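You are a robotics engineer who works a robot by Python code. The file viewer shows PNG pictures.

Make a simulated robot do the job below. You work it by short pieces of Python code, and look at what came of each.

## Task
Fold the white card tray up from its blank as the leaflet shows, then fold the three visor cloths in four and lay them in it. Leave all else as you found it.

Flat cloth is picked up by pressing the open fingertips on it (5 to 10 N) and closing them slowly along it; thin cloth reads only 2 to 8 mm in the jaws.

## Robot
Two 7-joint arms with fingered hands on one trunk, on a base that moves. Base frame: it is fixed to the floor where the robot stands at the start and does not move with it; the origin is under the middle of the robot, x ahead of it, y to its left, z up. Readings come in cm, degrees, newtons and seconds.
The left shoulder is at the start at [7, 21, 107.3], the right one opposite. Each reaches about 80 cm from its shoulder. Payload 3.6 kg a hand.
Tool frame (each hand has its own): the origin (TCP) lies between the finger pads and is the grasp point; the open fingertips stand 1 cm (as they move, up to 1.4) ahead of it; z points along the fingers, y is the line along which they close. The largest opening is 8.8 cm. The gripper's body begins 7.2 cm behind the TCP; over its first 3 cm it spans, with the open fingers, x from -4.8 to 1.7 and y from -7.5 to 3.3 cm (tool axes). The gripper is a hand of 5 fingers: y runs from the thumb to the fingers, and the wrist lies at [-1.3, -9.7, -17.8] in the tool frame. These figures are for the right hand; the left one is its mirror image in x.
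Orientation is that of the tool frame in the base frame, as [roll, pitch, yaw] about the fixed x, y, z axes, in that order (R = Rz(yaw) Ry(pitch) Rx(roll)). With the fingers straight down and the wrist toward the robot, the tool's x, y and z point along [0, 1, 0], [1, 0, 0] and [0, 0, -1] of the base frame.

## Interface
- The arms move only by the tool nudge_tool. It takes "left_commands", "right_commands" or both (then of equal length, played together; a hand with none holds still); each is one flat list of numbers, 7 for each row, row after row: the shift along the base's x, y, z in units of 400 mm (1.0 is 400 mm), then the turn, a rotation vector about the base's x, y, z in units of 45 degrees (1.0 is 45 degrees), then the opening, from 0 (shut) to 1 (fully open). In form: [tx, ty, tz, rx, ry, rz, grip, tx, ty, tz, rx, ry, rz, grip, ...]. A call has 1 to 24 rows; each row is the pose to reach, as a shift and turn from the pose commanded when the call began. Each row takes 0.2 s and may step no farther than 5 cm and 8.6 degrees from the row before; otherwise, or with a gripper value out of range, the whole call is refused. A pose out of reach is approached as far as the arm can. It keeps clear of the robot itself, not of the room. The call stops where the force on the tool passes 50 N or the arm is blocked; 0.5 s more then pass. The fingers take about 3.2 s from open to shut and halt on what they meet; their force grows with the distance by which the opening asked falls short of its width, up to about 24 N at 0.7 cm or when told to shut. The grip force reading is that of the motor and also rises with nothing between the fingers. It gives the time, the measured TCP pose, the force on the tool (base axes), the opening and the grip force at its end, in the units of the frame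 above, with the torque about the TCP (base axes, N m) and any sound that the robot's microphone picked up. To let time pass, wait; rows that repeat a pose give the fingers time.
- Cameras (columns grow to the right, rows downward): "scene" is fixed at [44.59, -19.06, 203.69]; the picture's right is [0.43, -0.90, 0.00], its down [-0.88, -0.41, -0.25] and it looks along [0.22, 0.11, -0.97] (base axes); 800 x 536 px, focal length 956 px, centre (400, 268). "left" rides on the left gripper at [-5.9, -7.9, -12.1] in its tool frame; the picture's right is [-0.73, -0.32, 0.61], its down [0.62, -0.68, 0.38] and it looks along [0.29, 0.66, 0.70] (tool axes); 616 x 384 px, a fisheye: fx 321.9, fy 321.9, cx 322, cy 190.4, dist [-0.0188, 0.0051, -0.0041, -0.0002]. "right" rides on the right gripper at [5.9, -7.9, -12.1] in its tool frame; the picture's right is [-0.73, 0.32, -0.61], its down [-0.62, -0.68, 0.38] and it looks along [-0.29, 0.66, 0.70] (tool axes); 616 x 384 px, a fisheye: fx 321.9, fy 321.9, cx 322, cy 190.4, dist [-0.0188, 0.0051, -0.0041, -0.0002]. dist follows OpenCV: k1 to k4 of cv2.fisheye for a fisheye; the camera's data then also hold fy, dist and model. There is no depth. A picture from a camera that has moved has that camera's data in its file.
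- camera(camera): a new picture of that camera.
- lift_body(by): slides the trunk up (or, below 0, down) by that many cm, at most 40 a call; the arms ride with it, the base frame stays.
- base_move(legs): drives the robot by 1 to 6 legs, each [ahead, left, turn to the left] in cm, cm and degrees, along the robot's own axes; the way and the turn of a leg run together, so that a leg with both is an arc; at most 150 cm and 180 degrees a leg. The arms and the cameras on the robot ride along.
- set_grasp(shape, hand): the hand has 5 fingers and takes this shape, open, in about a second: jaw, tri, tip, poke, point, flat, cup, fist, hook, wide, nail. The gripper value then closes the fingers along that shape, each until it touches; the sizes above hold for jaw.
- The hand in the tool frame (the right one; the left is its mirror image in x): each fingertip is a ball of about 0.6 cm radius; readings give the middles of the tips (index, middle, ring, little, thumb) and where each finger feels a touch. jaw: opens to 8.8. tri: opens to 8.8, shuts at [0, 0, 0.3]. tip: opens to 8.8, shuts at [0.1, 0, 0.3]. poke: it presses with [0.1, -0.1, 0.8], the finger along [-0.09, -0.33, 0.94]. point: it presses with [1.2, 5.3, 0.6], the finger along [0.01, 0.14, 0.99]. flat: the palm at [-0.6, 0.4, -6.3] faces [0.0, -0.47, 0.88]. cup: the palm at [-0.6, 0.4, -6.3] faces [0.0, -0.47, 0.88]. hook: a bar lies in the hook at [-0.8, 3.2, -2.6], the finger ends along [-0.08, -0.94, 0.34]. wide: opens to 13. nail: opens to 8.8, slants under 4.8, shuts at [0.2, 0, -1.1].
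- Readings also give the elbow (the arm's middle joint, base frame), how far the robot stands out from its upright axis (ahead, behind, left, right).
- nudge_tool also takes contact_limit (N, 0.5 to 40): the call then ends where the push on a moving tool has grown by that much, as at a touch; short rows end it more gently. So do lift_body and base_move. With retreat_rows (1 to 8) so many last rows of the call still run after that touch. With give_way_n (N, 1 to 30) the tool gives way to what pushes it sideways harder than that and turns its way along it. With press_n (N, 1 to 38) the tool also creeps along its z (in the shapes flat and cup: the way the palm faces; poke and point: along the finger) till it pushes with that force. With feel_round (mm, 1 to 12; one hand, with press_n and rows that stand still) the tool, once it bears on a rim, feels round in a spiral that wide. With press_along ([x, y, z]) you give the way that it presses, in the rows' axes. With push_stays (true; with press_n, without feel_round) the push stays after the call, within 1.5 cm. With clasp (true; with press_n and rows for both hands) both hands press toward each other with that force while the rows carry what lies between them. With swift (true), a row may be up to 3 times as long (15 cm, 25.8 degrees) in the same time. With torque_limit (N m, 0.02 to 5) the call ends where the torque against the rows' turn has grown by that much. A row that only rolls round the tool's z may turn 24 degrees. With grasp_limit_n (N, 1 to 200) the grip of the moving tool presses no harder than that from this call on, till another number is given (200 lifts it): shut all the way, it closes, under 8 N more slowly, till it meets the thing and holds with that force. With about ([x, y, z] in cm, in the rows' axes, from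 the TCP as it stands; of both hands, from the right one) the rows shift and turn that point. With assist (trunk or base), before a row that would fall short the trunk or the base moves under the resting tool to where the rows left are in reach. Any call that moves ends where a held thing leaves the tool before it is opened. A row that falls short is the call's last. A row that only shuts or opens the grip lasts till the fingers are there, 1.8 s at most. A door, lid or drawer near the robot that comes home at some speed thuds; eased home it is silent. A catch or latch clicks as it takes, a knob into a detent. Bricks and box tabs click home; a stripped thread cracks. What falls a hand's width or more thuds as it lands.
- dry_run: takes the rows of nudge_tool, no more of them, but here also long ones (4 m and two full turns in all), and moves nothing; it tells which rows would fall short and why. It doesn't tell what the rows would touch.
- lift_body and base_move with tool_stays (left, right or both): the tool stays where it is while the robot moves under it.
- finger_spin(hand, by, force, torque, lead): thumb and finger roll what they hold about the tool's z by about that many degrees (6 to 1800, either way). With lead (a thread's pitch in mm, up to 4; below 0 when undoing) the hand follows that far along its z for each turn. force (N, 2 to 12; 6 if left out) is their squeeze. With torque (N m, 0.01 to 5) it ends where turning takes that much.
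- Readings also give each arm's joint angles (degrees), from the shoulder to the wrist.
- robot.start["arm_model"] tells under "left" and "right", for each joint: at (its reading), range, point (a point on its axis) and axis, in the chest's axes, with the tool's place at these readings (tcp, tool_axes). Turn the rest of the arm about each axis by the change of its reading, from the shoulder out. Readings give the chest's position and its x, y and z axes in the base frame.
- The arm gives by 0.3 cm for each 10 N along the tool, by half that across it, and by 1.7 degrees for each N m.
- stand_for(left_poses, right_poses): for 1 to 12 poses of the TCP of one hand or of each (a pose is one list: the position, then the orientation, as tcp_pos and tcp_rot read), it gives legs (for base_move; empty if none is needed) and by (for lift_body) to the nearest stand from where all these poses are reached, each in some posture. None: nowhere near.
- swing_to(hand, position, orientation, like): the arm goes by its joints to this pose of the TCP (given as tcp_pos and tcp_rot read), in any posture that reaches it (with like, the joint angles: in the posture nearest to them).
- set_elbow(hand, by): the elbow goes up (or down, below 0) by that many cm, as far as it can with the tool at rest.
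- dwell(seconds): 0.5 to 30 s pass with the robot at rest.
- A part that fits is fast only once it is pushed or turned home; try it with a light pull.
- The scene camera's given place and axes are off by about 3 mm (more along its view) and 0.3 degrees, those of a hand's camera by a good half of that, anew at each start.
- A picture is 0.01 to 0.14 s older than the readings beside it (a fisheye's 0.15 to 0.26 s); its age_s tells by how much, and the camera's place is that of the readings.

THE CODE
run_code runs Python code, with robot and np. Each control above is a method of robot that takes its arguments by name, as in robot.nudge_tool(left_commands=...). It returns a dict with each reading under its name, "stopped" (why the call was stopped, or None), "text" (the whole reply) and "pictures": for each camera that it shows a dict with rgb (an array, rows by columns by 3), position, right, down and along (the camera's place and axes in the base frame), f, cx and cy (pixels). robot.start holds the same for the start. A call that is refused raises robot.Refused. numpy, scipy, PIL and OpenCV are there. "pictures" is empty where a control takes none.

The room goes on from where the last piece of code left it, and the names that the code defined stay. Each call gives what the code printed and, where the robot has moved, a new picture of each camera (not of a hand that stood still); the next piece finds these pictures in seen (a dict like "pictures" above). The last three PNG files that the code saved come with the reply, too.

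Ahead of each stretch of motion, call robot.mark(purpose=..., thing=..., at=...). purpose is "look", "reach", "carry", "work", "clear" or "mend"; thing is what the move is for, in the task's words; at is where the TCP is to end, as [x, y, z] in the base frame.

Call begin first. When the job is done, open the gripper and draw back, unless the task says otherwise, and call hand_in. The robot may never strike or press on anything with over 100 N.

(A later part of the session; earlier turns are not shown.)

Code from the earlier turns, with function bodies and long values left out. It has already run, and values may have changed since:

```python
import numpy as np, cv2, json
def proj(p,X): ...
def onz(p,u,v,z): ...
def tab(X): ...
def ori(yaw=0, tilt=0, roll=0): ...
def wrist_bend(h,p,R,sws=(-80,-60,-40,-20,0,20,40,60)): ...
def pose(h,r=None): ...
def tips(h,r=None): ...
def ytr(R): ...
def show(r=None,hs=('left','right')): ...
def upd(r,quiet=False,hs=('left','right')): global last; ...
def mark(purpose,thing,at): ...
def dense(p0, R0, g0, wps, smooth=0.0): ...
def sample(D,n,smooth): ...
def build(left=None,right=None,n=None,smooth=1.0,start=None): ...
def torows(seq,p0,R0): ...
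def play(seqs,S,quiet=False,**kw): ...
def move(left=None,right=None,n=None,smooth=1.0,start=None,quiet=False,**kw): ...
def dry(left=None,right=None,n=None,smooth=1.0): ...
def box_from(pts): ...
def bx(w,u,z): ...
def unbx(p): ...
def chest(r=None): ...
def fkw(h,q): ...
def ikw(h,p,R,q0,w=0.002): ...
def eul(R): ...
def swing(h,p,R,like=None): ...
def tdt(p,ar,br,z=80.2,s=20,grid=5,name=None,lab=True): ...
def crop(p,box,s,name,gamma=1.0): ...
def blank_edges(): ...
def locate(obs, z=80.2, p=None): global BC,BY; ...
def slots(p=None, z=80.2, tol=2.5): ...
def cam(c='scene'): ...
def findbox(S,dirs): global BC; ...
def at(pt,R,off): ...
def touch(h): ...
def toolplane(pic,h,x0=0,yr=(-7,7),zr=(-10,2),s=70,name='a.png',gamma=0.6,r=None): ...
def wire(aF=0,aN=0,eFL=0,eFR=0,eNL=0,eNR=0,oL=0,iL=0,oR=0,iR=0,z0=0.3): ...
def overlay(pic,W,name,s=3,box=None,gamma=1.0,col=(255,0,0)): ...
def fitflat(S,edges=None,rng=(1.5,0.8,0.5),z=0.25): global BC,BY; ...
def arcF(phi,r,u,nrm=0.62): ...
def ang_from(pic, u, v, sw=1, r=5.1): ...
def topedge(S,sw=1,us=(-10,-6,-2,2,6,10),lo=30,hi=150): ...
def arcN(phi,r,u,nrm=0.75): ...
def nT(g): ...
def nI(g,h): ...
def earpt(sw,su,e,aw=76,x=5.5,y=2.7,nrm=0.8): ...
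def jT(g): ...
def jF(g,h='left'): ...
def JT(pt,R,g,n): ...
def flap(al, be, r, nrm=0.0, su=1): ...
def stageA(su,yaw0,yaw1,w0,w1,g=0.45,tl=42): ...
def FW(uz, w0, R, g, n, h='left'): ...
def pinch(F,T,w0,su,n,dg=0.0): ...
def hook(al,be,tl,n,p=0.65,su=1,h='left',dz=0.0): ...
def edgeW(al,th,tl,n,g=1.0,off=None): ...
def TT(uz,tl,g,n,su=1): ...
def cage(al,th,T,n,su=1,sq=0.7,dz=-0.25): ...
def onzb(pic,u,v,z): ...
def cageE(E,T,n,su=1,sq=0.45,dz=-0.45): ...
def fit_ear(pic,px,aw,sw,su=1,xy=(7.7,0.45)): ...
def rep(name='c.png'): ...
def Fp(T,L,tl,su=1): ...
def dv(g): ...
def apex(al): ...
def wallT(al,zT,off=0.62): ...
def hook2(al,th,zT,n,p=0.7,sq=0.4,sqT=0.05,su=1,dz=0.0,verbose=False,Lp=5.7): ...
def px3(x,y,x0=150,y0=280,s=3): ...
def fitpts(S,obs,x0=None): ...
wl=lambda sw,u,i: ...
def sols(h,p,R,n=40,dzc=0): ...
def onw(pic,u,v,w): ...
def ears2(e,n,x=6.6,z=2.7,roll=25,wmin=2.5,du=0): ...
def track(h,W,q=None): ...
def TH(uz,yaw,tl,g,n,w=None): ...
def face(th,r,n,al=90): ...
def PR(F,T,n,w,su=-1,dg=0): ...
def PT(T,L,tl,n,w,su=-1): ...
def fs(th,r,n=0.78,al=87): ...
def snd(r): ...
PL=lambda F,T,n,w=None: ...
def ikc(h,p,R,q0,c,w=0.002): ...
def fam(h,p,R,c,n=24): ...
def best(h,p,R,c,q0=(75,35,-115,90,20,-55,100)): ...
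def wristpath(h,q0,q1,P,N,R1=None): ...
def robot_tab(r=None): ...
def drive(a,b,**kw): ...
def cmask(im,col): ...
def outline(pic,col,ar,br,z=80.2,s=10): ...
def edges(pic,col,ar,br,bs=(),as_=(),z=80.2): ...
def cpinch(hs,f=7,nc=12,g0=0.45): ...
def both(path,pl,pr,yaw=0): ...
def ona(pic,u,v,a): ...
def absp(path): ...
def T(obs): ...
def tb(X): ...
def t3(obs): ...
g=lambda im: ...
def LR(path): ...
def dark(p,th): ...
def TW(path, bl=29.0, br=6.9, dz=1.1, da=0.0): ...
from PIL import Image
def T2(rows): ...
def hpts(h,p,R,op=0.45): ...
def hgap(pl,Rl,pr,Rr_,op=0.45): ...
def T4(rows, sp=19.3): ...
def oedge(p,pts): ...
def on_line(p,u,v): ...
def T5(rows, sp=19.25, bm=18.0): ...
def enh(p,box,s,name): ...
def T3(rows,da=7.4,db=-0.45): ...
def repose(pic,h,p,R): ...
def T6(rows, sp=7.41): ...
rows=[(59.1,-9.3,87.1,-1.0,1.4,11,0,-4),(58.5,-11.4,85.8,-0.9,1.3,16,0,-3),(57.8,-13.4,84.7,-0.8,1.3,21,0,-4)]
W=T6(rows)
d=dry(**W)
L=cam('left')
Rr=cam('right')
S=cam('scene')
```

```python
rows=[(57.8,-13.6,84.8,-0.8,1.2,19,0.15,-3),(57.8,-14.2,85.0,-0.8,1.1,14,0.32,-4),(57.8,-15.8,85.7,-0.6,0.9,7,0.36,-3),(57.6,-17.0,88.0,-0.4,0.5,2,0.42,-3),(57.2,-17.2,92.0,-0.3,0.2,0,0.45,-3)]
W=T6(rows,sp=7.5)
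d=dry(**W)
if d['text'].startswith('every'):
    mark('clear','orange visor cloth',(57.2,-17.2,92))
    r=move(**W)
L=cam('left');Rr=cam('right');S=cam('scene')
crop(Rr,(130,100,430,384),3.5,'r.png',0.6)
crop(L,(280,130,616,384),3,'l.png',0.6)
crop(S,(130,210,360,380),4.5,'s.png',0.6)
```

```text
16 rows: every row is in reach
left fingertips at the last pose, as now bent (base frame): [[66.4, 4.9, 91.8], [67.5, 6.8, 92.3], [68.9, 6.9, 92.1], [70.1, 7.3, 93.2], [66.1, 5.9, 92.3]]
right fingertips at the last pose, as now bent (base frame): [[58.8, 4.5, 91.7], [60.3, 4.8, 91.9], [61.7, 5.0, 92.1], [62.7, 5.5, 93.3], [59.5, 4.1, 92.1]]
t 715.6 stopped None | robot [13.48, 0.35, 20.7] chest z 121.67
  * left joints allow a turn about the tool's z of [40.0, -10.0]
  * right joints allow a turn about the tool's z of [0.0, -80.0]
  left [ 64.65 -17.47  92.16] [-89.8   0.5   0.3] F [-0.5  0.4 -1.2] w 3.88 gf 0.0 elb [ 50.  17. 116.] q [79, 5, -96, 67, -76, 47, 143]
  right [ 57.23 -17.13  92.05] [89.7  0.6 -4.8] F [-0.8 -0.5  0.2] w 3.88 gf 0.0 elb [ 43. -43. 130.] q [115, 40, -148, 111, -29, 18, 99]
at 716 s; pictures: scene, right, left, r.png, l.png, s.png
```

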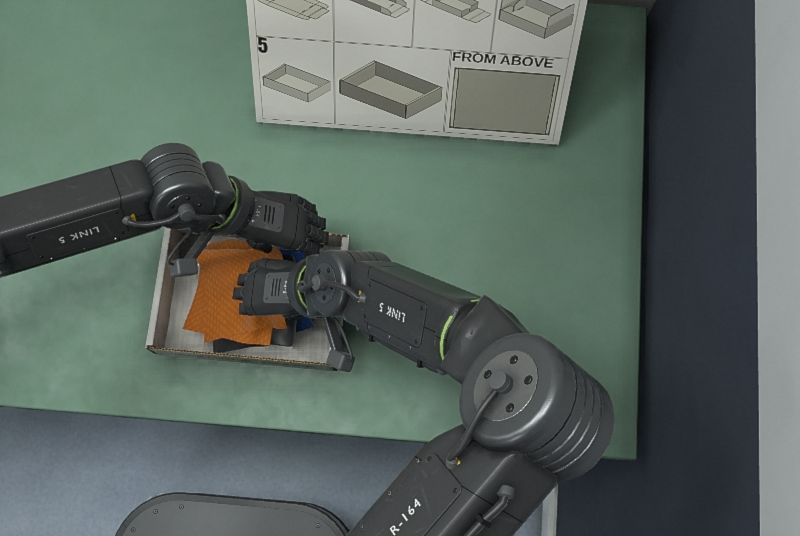

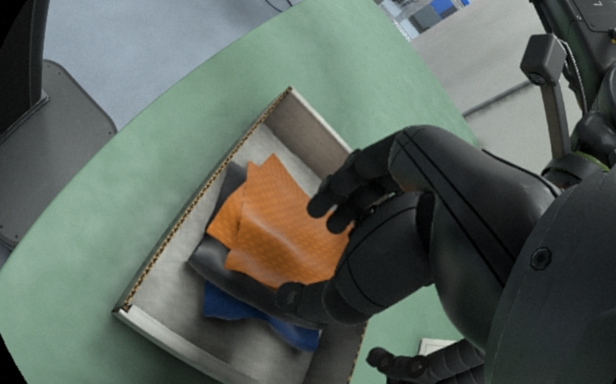

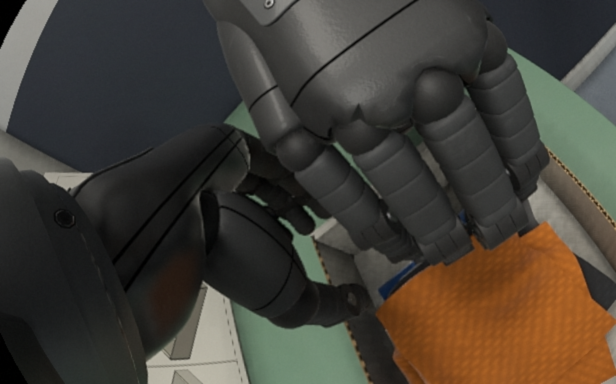

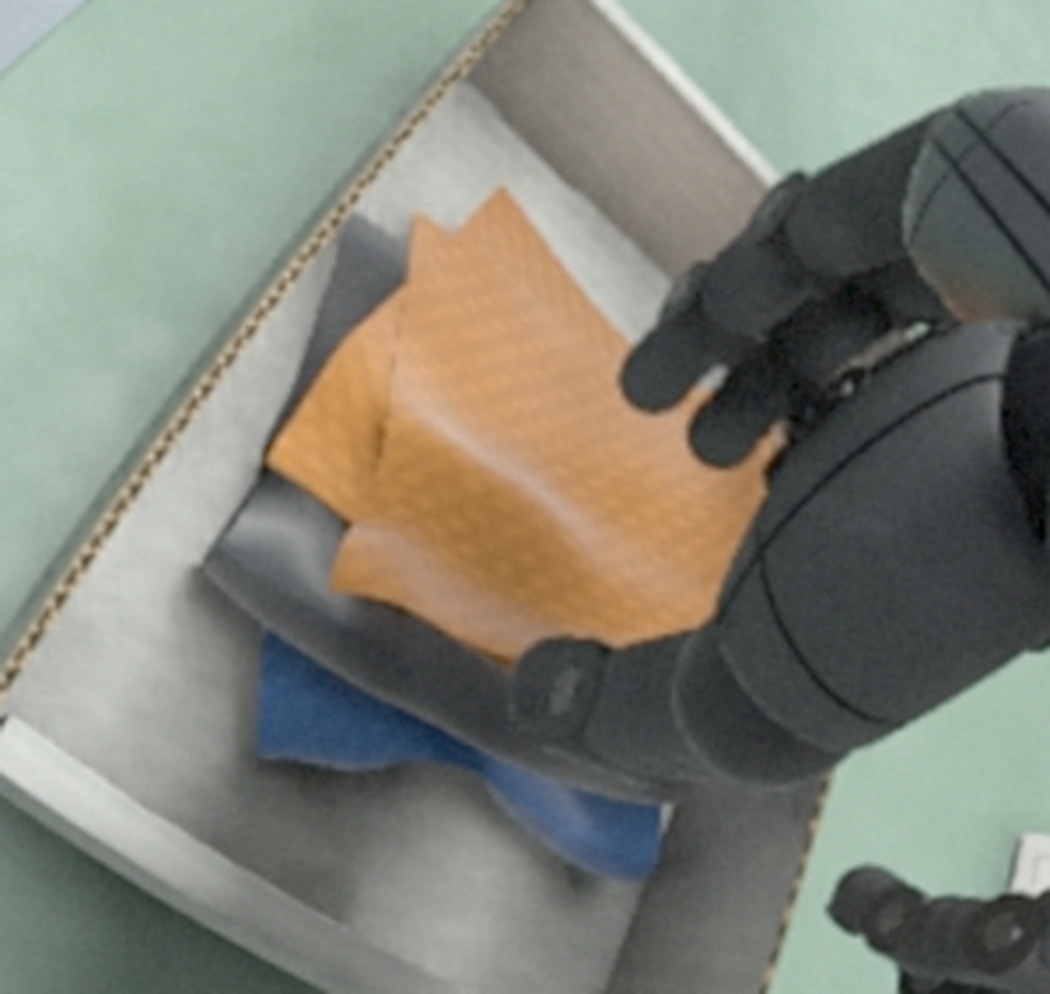

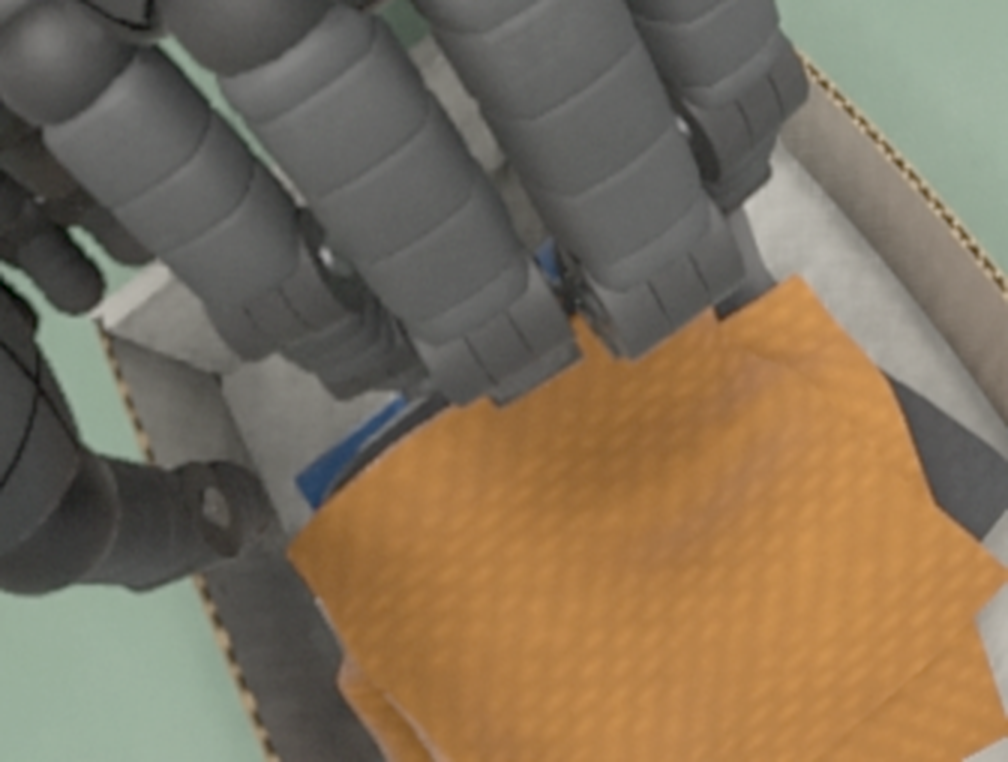

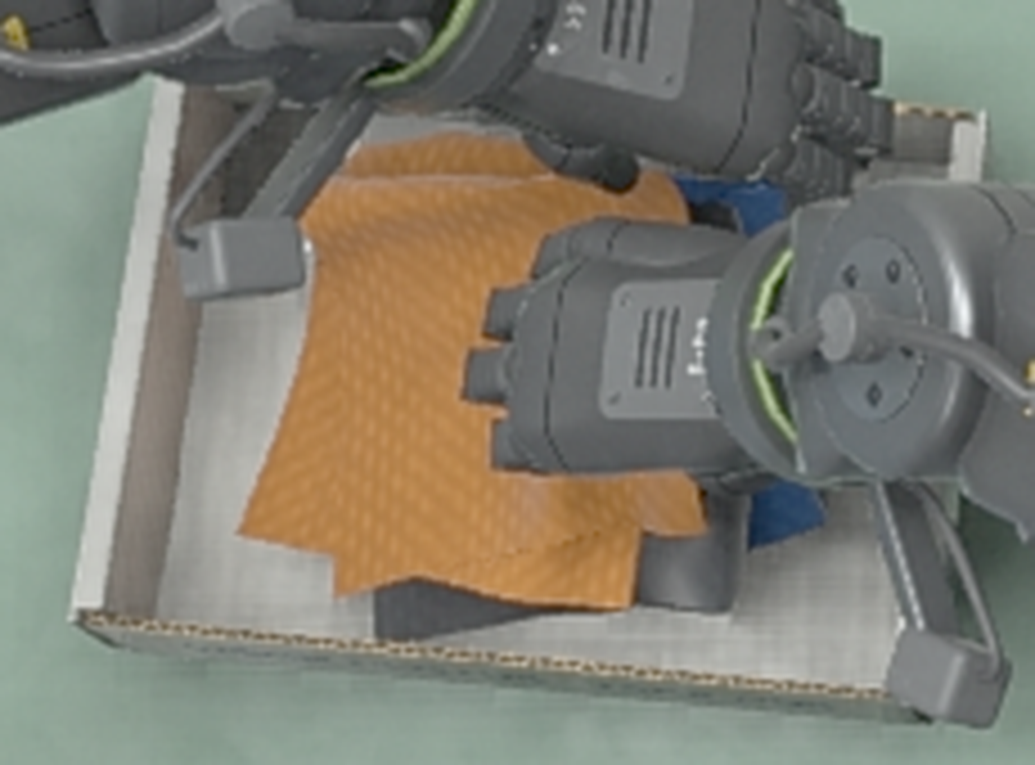

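```python
def sp_(x,y): return (S,130+x/4.5,210+y/4.5)
def rp_(x,y): return (Rr,130+x/3.5,100+y/3.5)
def lp_(x,y): return (L,280+x/3,130+y/3)
print('U-left corner',t3([sp_(336,597),rp_(415,211)]))
print('D-left corner',t3([sp_(238,533),rp_(502,185)]))
print('D fold near',t3([sp_(632,606),rp_(266,464),lp_(797,275)]))
print('U fold near',t3([sp_(706,534),rp_(330,588)]))
print('far fold',t3([sp_(670,172),lp_(289,551)]))
print('black near-left',t3([sp_(375,640),rp_(352,212)]))
enh(Rr,(180,140,380,320),6,'r.png')
enh(S,(170,230,320,360),8,'s.png')
im=tdt(S,(50,71),(-24,0),z=82,s=40,grid=2,name='td.png')
```

```text
U-left corner (array([54.12, -6.52, 81.15]), [0.09, 0.09])
D-left corner (array([55.78, -3.34, 80.77]), [0.13, 0.13])
D fold near (array([ 54.42, -15.12,  82.04]), [0.12, 0.02, 0.1])
U fold near (array([ 56.36, -17.33,  84.13]), [0.04, 0.04])
far fold (array([ 66.24, -15.5 ,  86.71]), [0.07, 0.07])
black near-left (array([52.92, -7.78, 80.98]), [0.16, 0.16])
at 716 s; pictures: r.png, s.png, td.png
```

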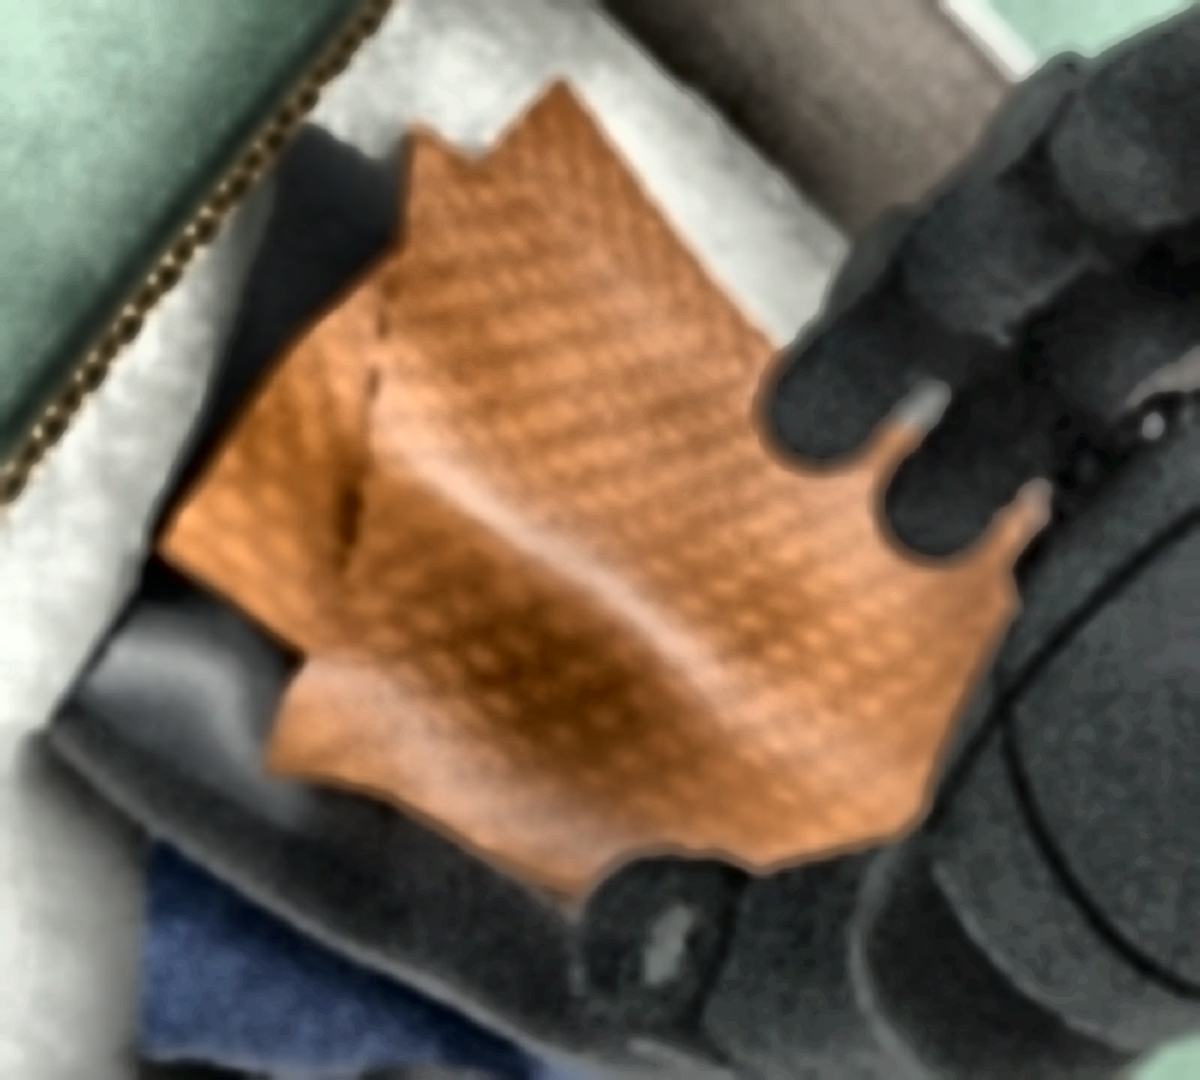

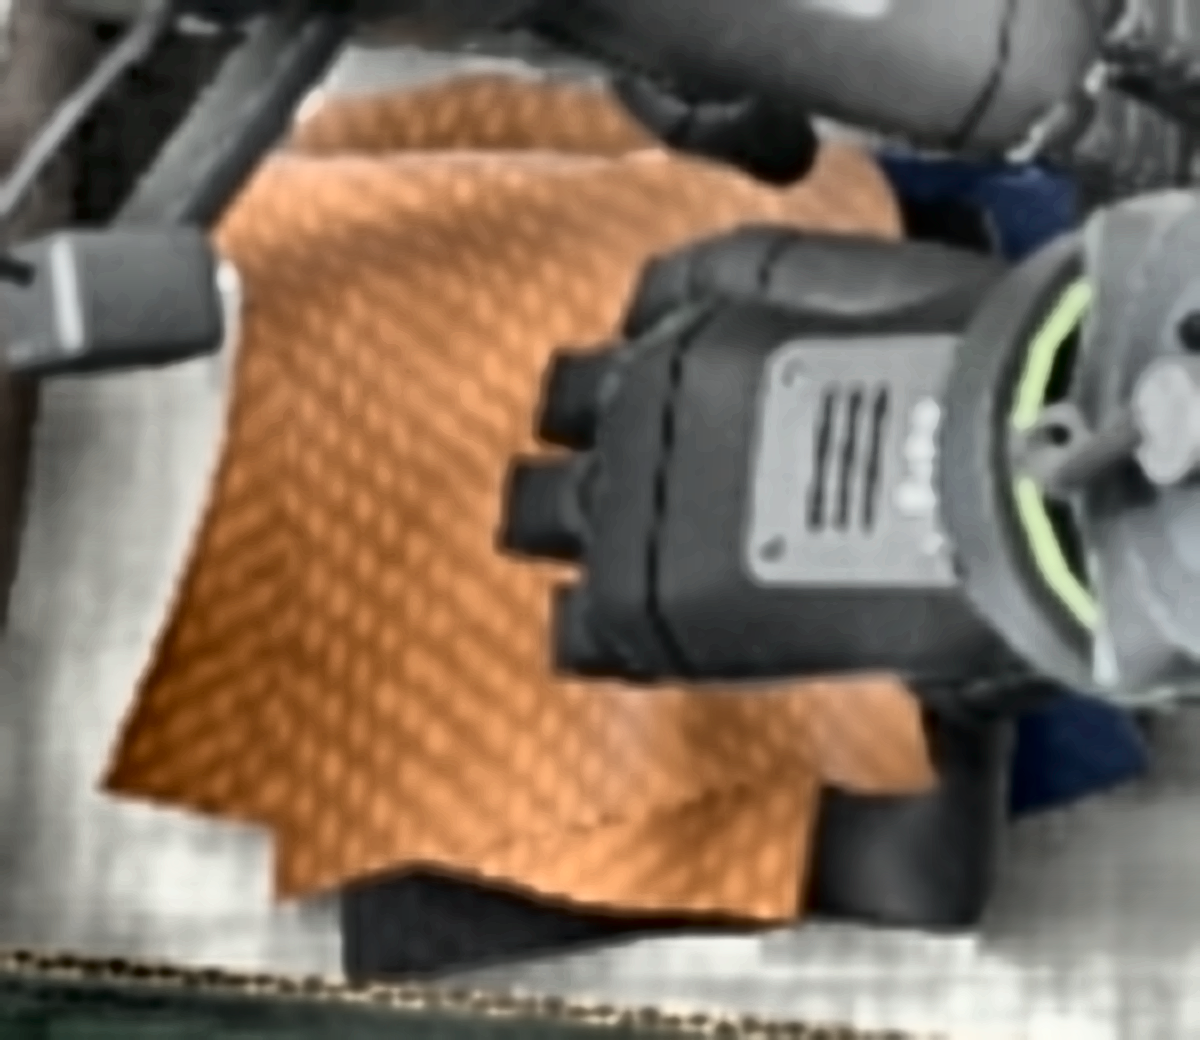

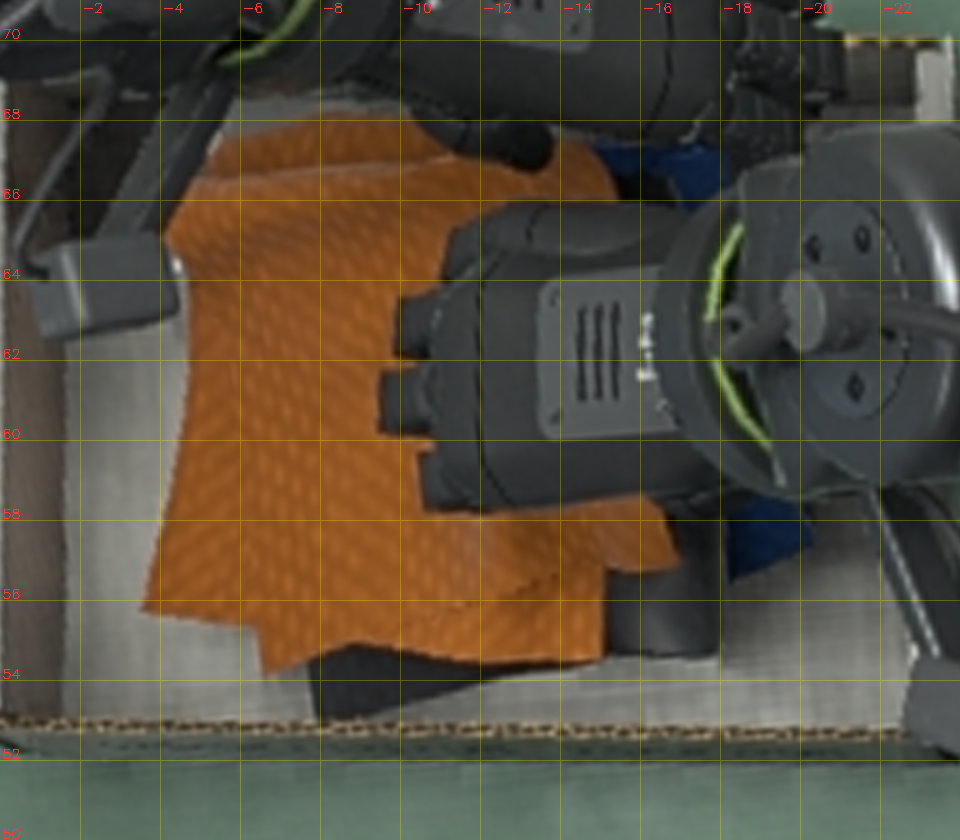

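```python
RL=ori(-90,-4,0); RRr=ori(90,0,-5)
WL_=[(np.array([64.6,-14.5,91.0]),ori(-90,-2,0),0.45,-3),(np.array([64.2,-12.2,88.0]),RL,0.45,-4)]
WR_=[(np.array([54.5,-19,96]),RRr,0.6,-3),(np.array([48,-22,101]),RRr,0.8,-4)]
print([hgap(a[0],a[1],b[0],b[1],0.6)[0] for a,b in zip(WL_,WR_)])
d=dry(left=WL_,right=WR_)
if d['text'].startswith('every'):
    mark('work','orange visor cloth (press the fold down)',(64.2,-12.2,83.0))
    r=move(left=WL_,right=WR_)
    S0=cam('scene');L0=cam('left');R0=cam('right')
    r=move(left=[(np.array([64.2,-12.2,82.9]),RL,0.45,-8)],contact_limit=4.5)
    print(np.round(tips('left'),2).tolist())
    crop(S0,(130,210,360,380),4.5,'s0.png',0.6); crop(L0,(280,130,616,384),3,'l0.png',0.6)
```

```text
[3.9, 11.5]
7 rows: every row is in reach
left fingertips at the last pose, as now bent (base frame): [[64.8, 8.7, 87.6], [66.2, 9.1, 87.6], [67.4, 9.5, 87.9], [68.8, 9.8, 88.9], [63.5, 13.6, 88.0]]
right fingertips at the last pose, as now bent (base frame): [[51.3, -1.6, 100.6], [52.6, -1.0, 100.8], [53.9, -0.5, 101.2], [54.9, 0.1, 102.3], [53.6, -6.2, 100.8]]
t 717.6 stopped None | robot [13.48, 0.35, 20.7] chest z 121.68
  * left joints allow a turn about the tool's z of [40.0, -10.0]
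  * right joints allow a turn about the tool's z of [20.0, -200.0]
  left [ 64.21 -12.23  88.03] [-89.8  -3.6  -0.1] F [-0.5  0.2 -0.7] w 3.88 gf 0.1 elb [ 50.  20. 114.] q [77, 11, -99, 71, -78, 47, 142]
  right [ 48.03 -21.98 101.01] [90.2  0.2 -5.4] F [-0.6 -0.3 -0.2] w 6.97 gf 0.0 elb [ 30. -53. 128.] q [134, 70, -145, 135, -65, 39, 131]
t 720.2 stopped None | robot [13.48, 0.35, 20.7] chest z 121.68
  * left joints allow a turn about the tool's z of [30.0, -10.0]
  left [ 64.2  -12.2   82.95] [-90.3  -4.2  -0.2] F [-0.3  0.1  0.5] w 3.88 gf 0.1 elb [ 49.  18. 111.] q [71, 8, -100, 64, -78, 45, 136]
[[63.69, -14.79, 82.44], [65.24, -14.79, 82.45], [66.45, -14.81, 82.75], [67.82, -15.05, 83.68], [64.13, -9.6, 82.91]]
at 720 s; pictures: scene, right, left, s0.png, l0.png
```

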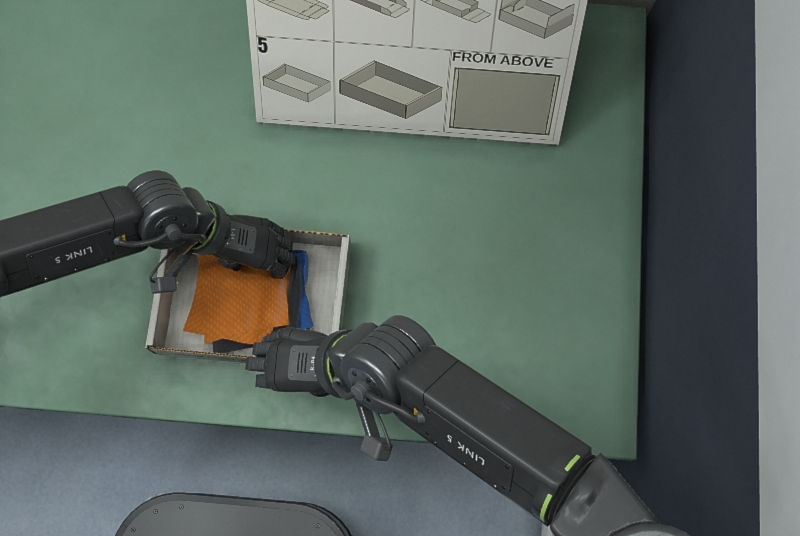

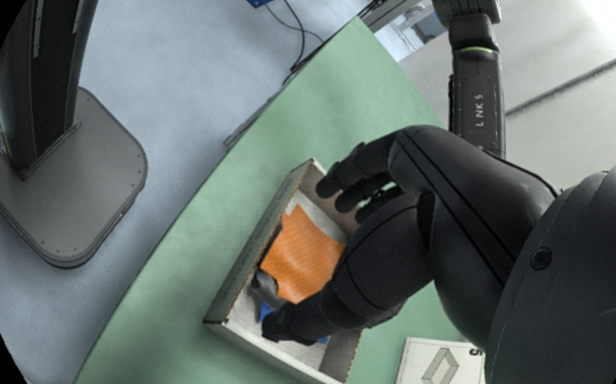

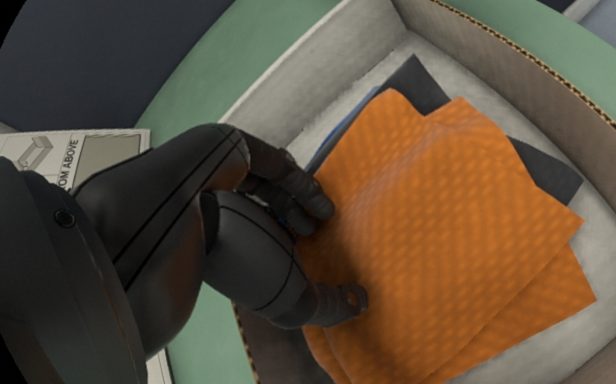

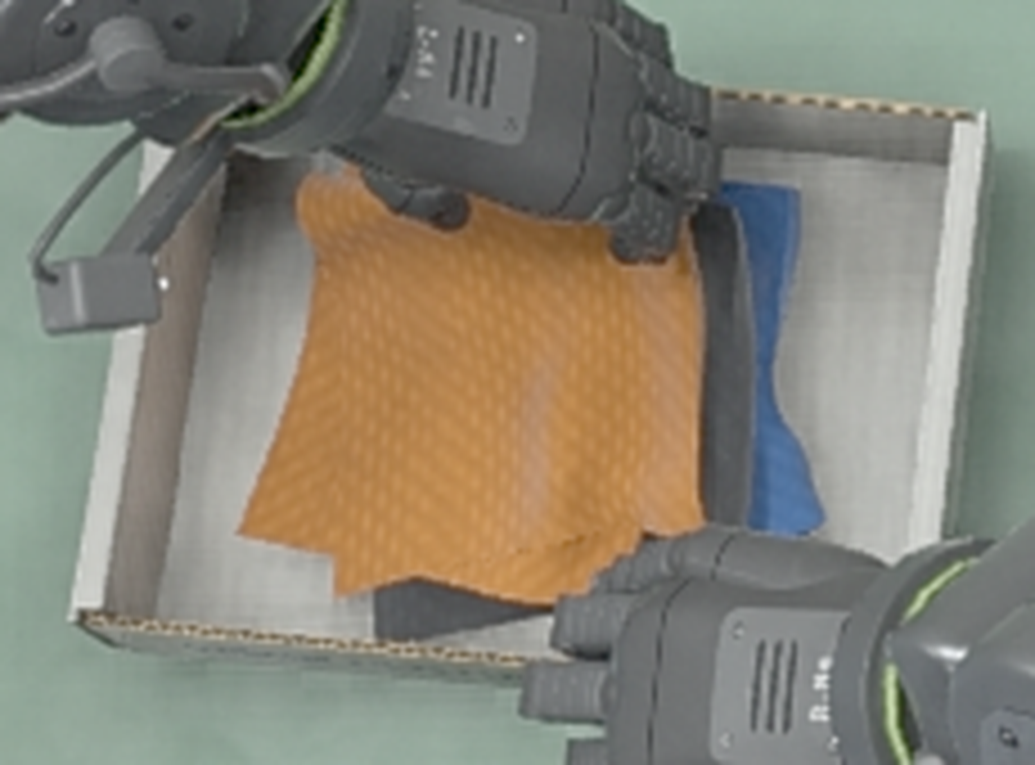

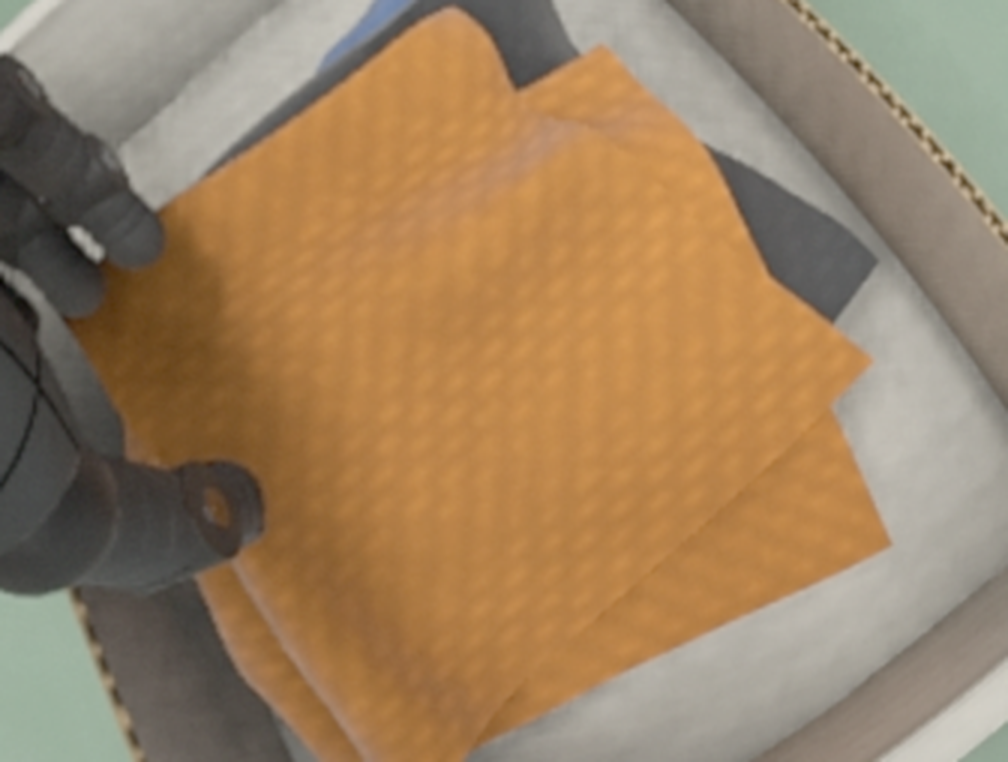

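```python
WL_=[(np.array([64.2,-12.2,87.5]),RL,0.45,-5),(np.array([62.5,-9,93]),ori(-90,-2,0),0.65,-3),(np.array([52,6,100]),ori(-90,0,0),0.9,-6)]
d=dry(left=WL_)
if d['text'].startswith('every'):
    mark('clear','orange visor cloth',(52,6,100))
    r=move(left=WL_)
L=cam('left');Rr=cam('right');S=cam('scene')
crop(S,(130,200,370,390),4.5,'s.png',0.6); crop(L,(280,60,616,384),3,'l.png',0.6); crop(Rr,(180,140,400,384),4,'r.png',0.6)
```

```text
14 rows: every row is in reach
left fingertips at the last pose, as now bent (base frame): [[46.9, 21.4, 99.7], [48.4, 21.8, 99.7], [49.6, 22.3, 100.0], [50.9, 22.6, 101.0], [45.6, 26.4, 99.8]]
t 723.5 stopped None | robot [13.48, 0.35, 20.7] chest z 121.68
  * left joints allow a turn about the tool's z of [320.0, -10.0]
  left [51.97  6.05 99.99] [-89.7   0.3   0. ] F [-0.2  0.2 -1.2] w 7.97 gf 0.0 elb [ 39.  41. 121.] q [88, 58, -96, 124, -77, 51, 150]
at 724 s; pictures: scene, left, s.png, l.png, r.png
```

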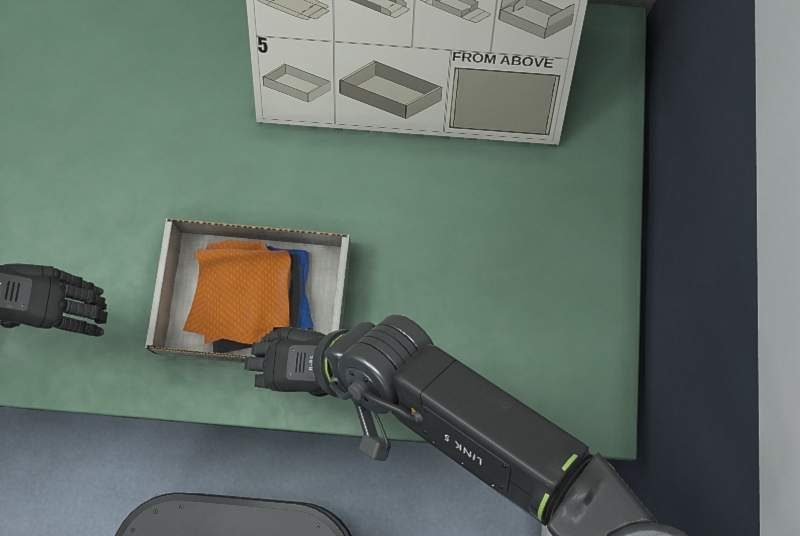

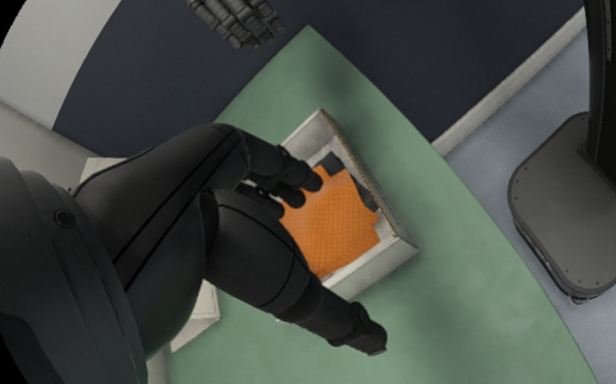

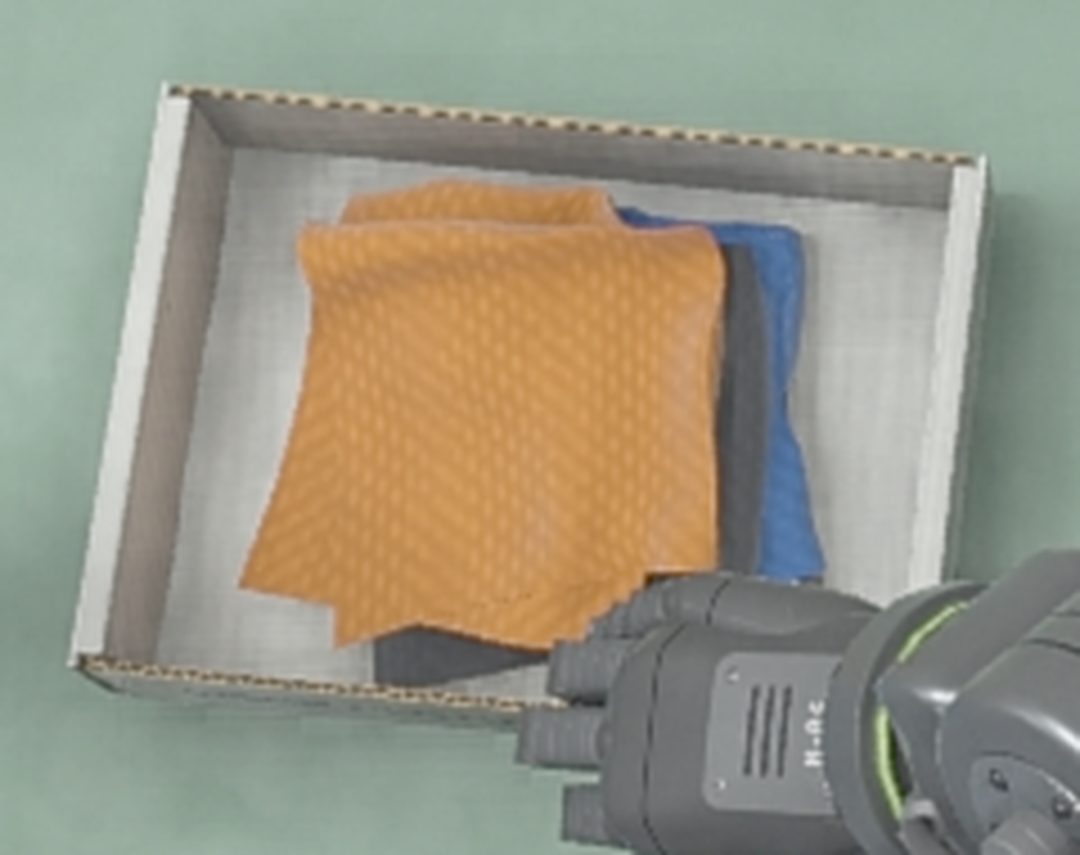

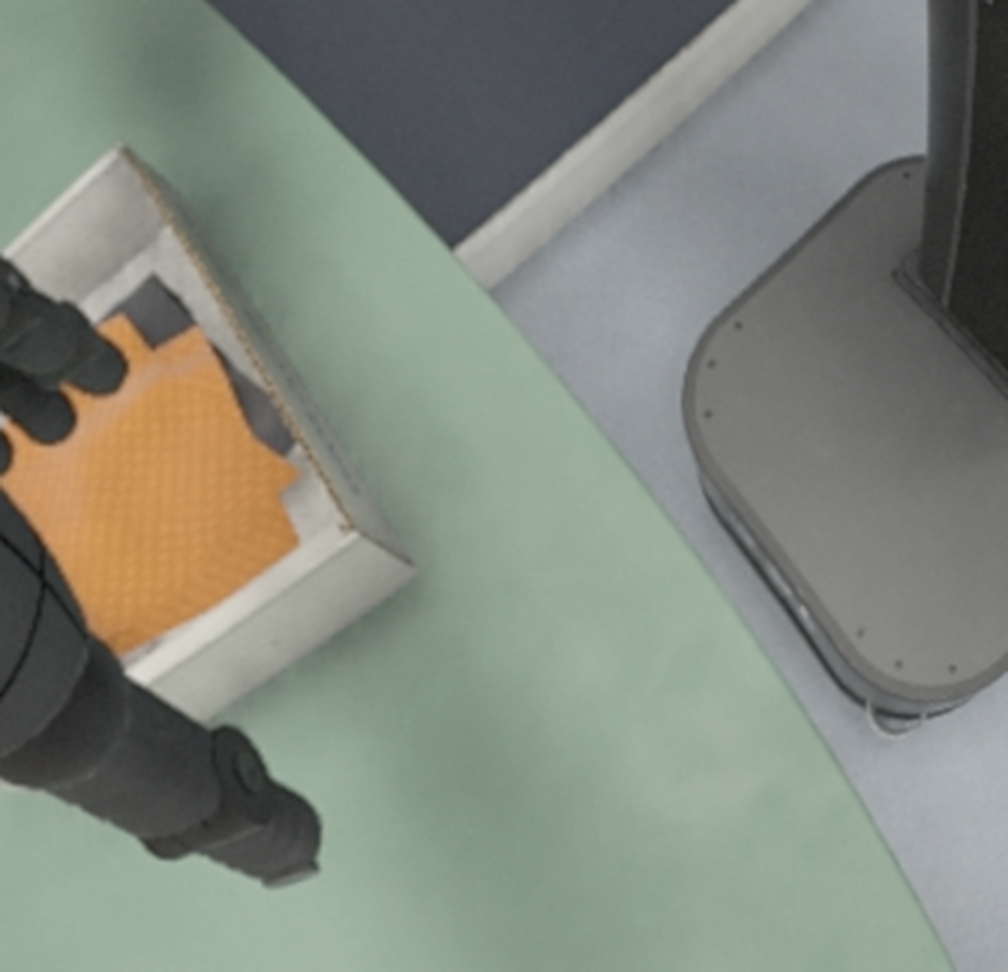

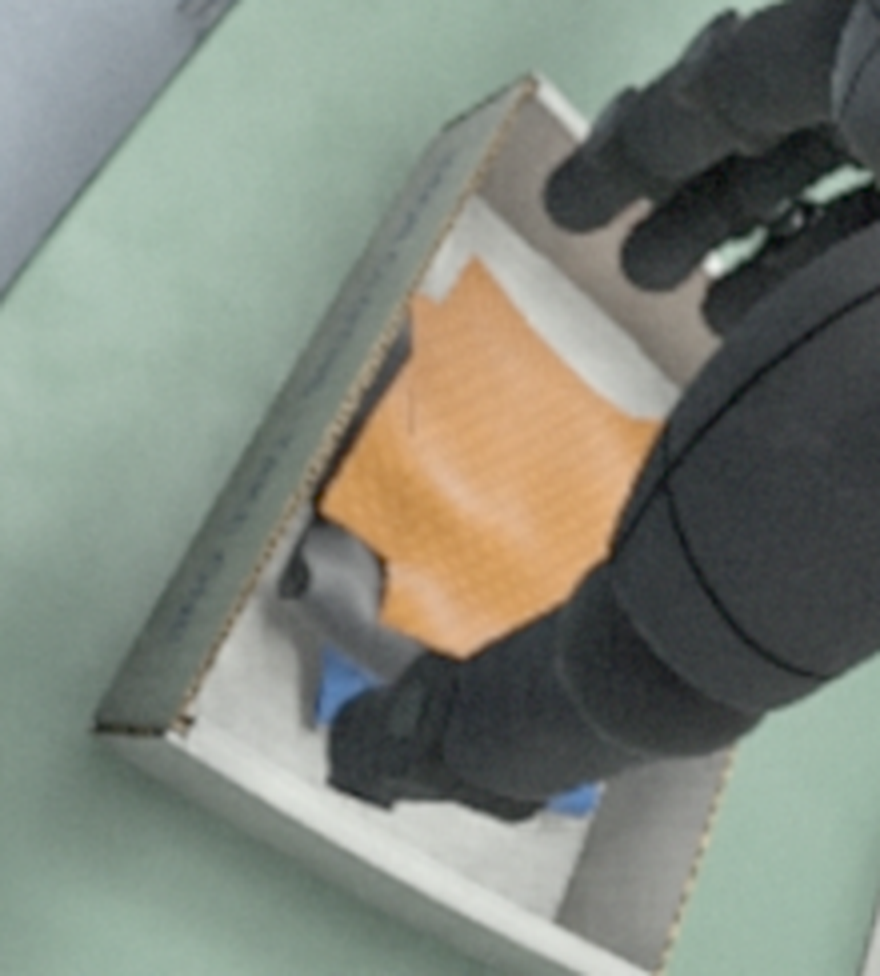

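```python
S=cam('scene')
Image.fromarray(np.vstack([robot.start['pictures']['scene']['rgb'],S['rgb']])).save('cmp.png')
for h in('left','right'): print(h,pose(h)[0].round(1),np.round(tips(h)[:,2].min(),1))
```

```text
left [ 52.    6.1 100. ] 99.6
right [ 48.  -21.9 101. ] 100.6
at 724 s; pictures: cmp.png
```

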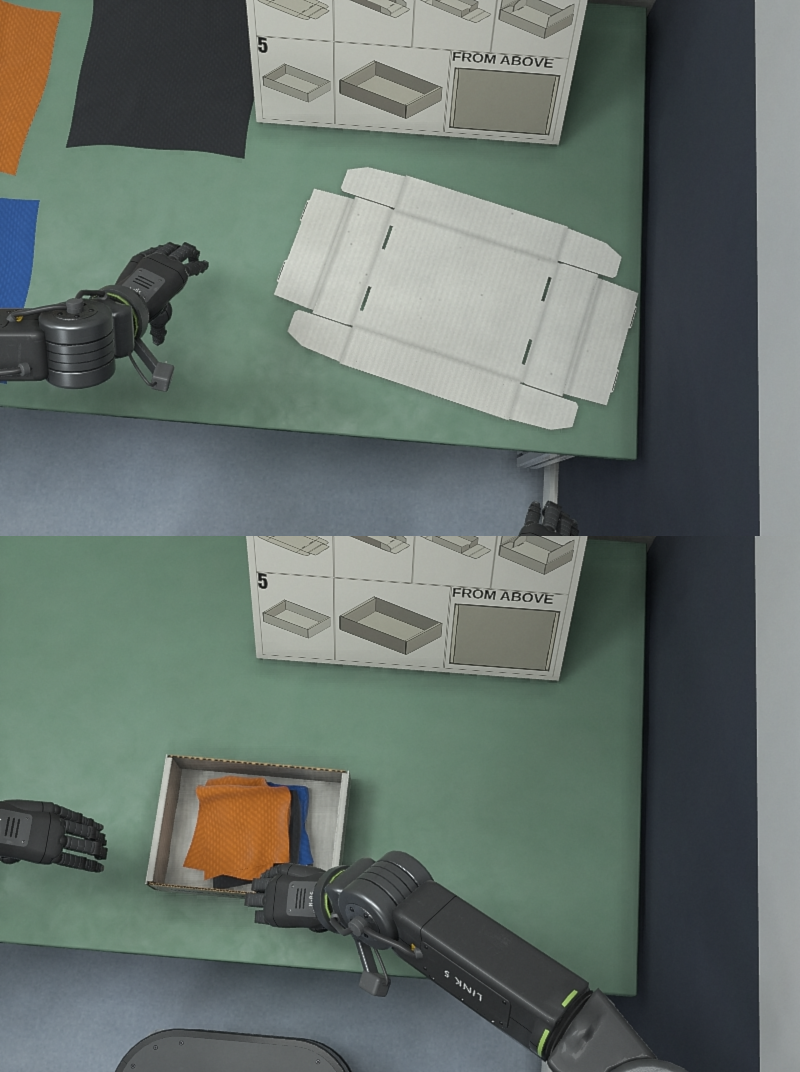

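Request:
hand_in()

```text
Handed in.
```

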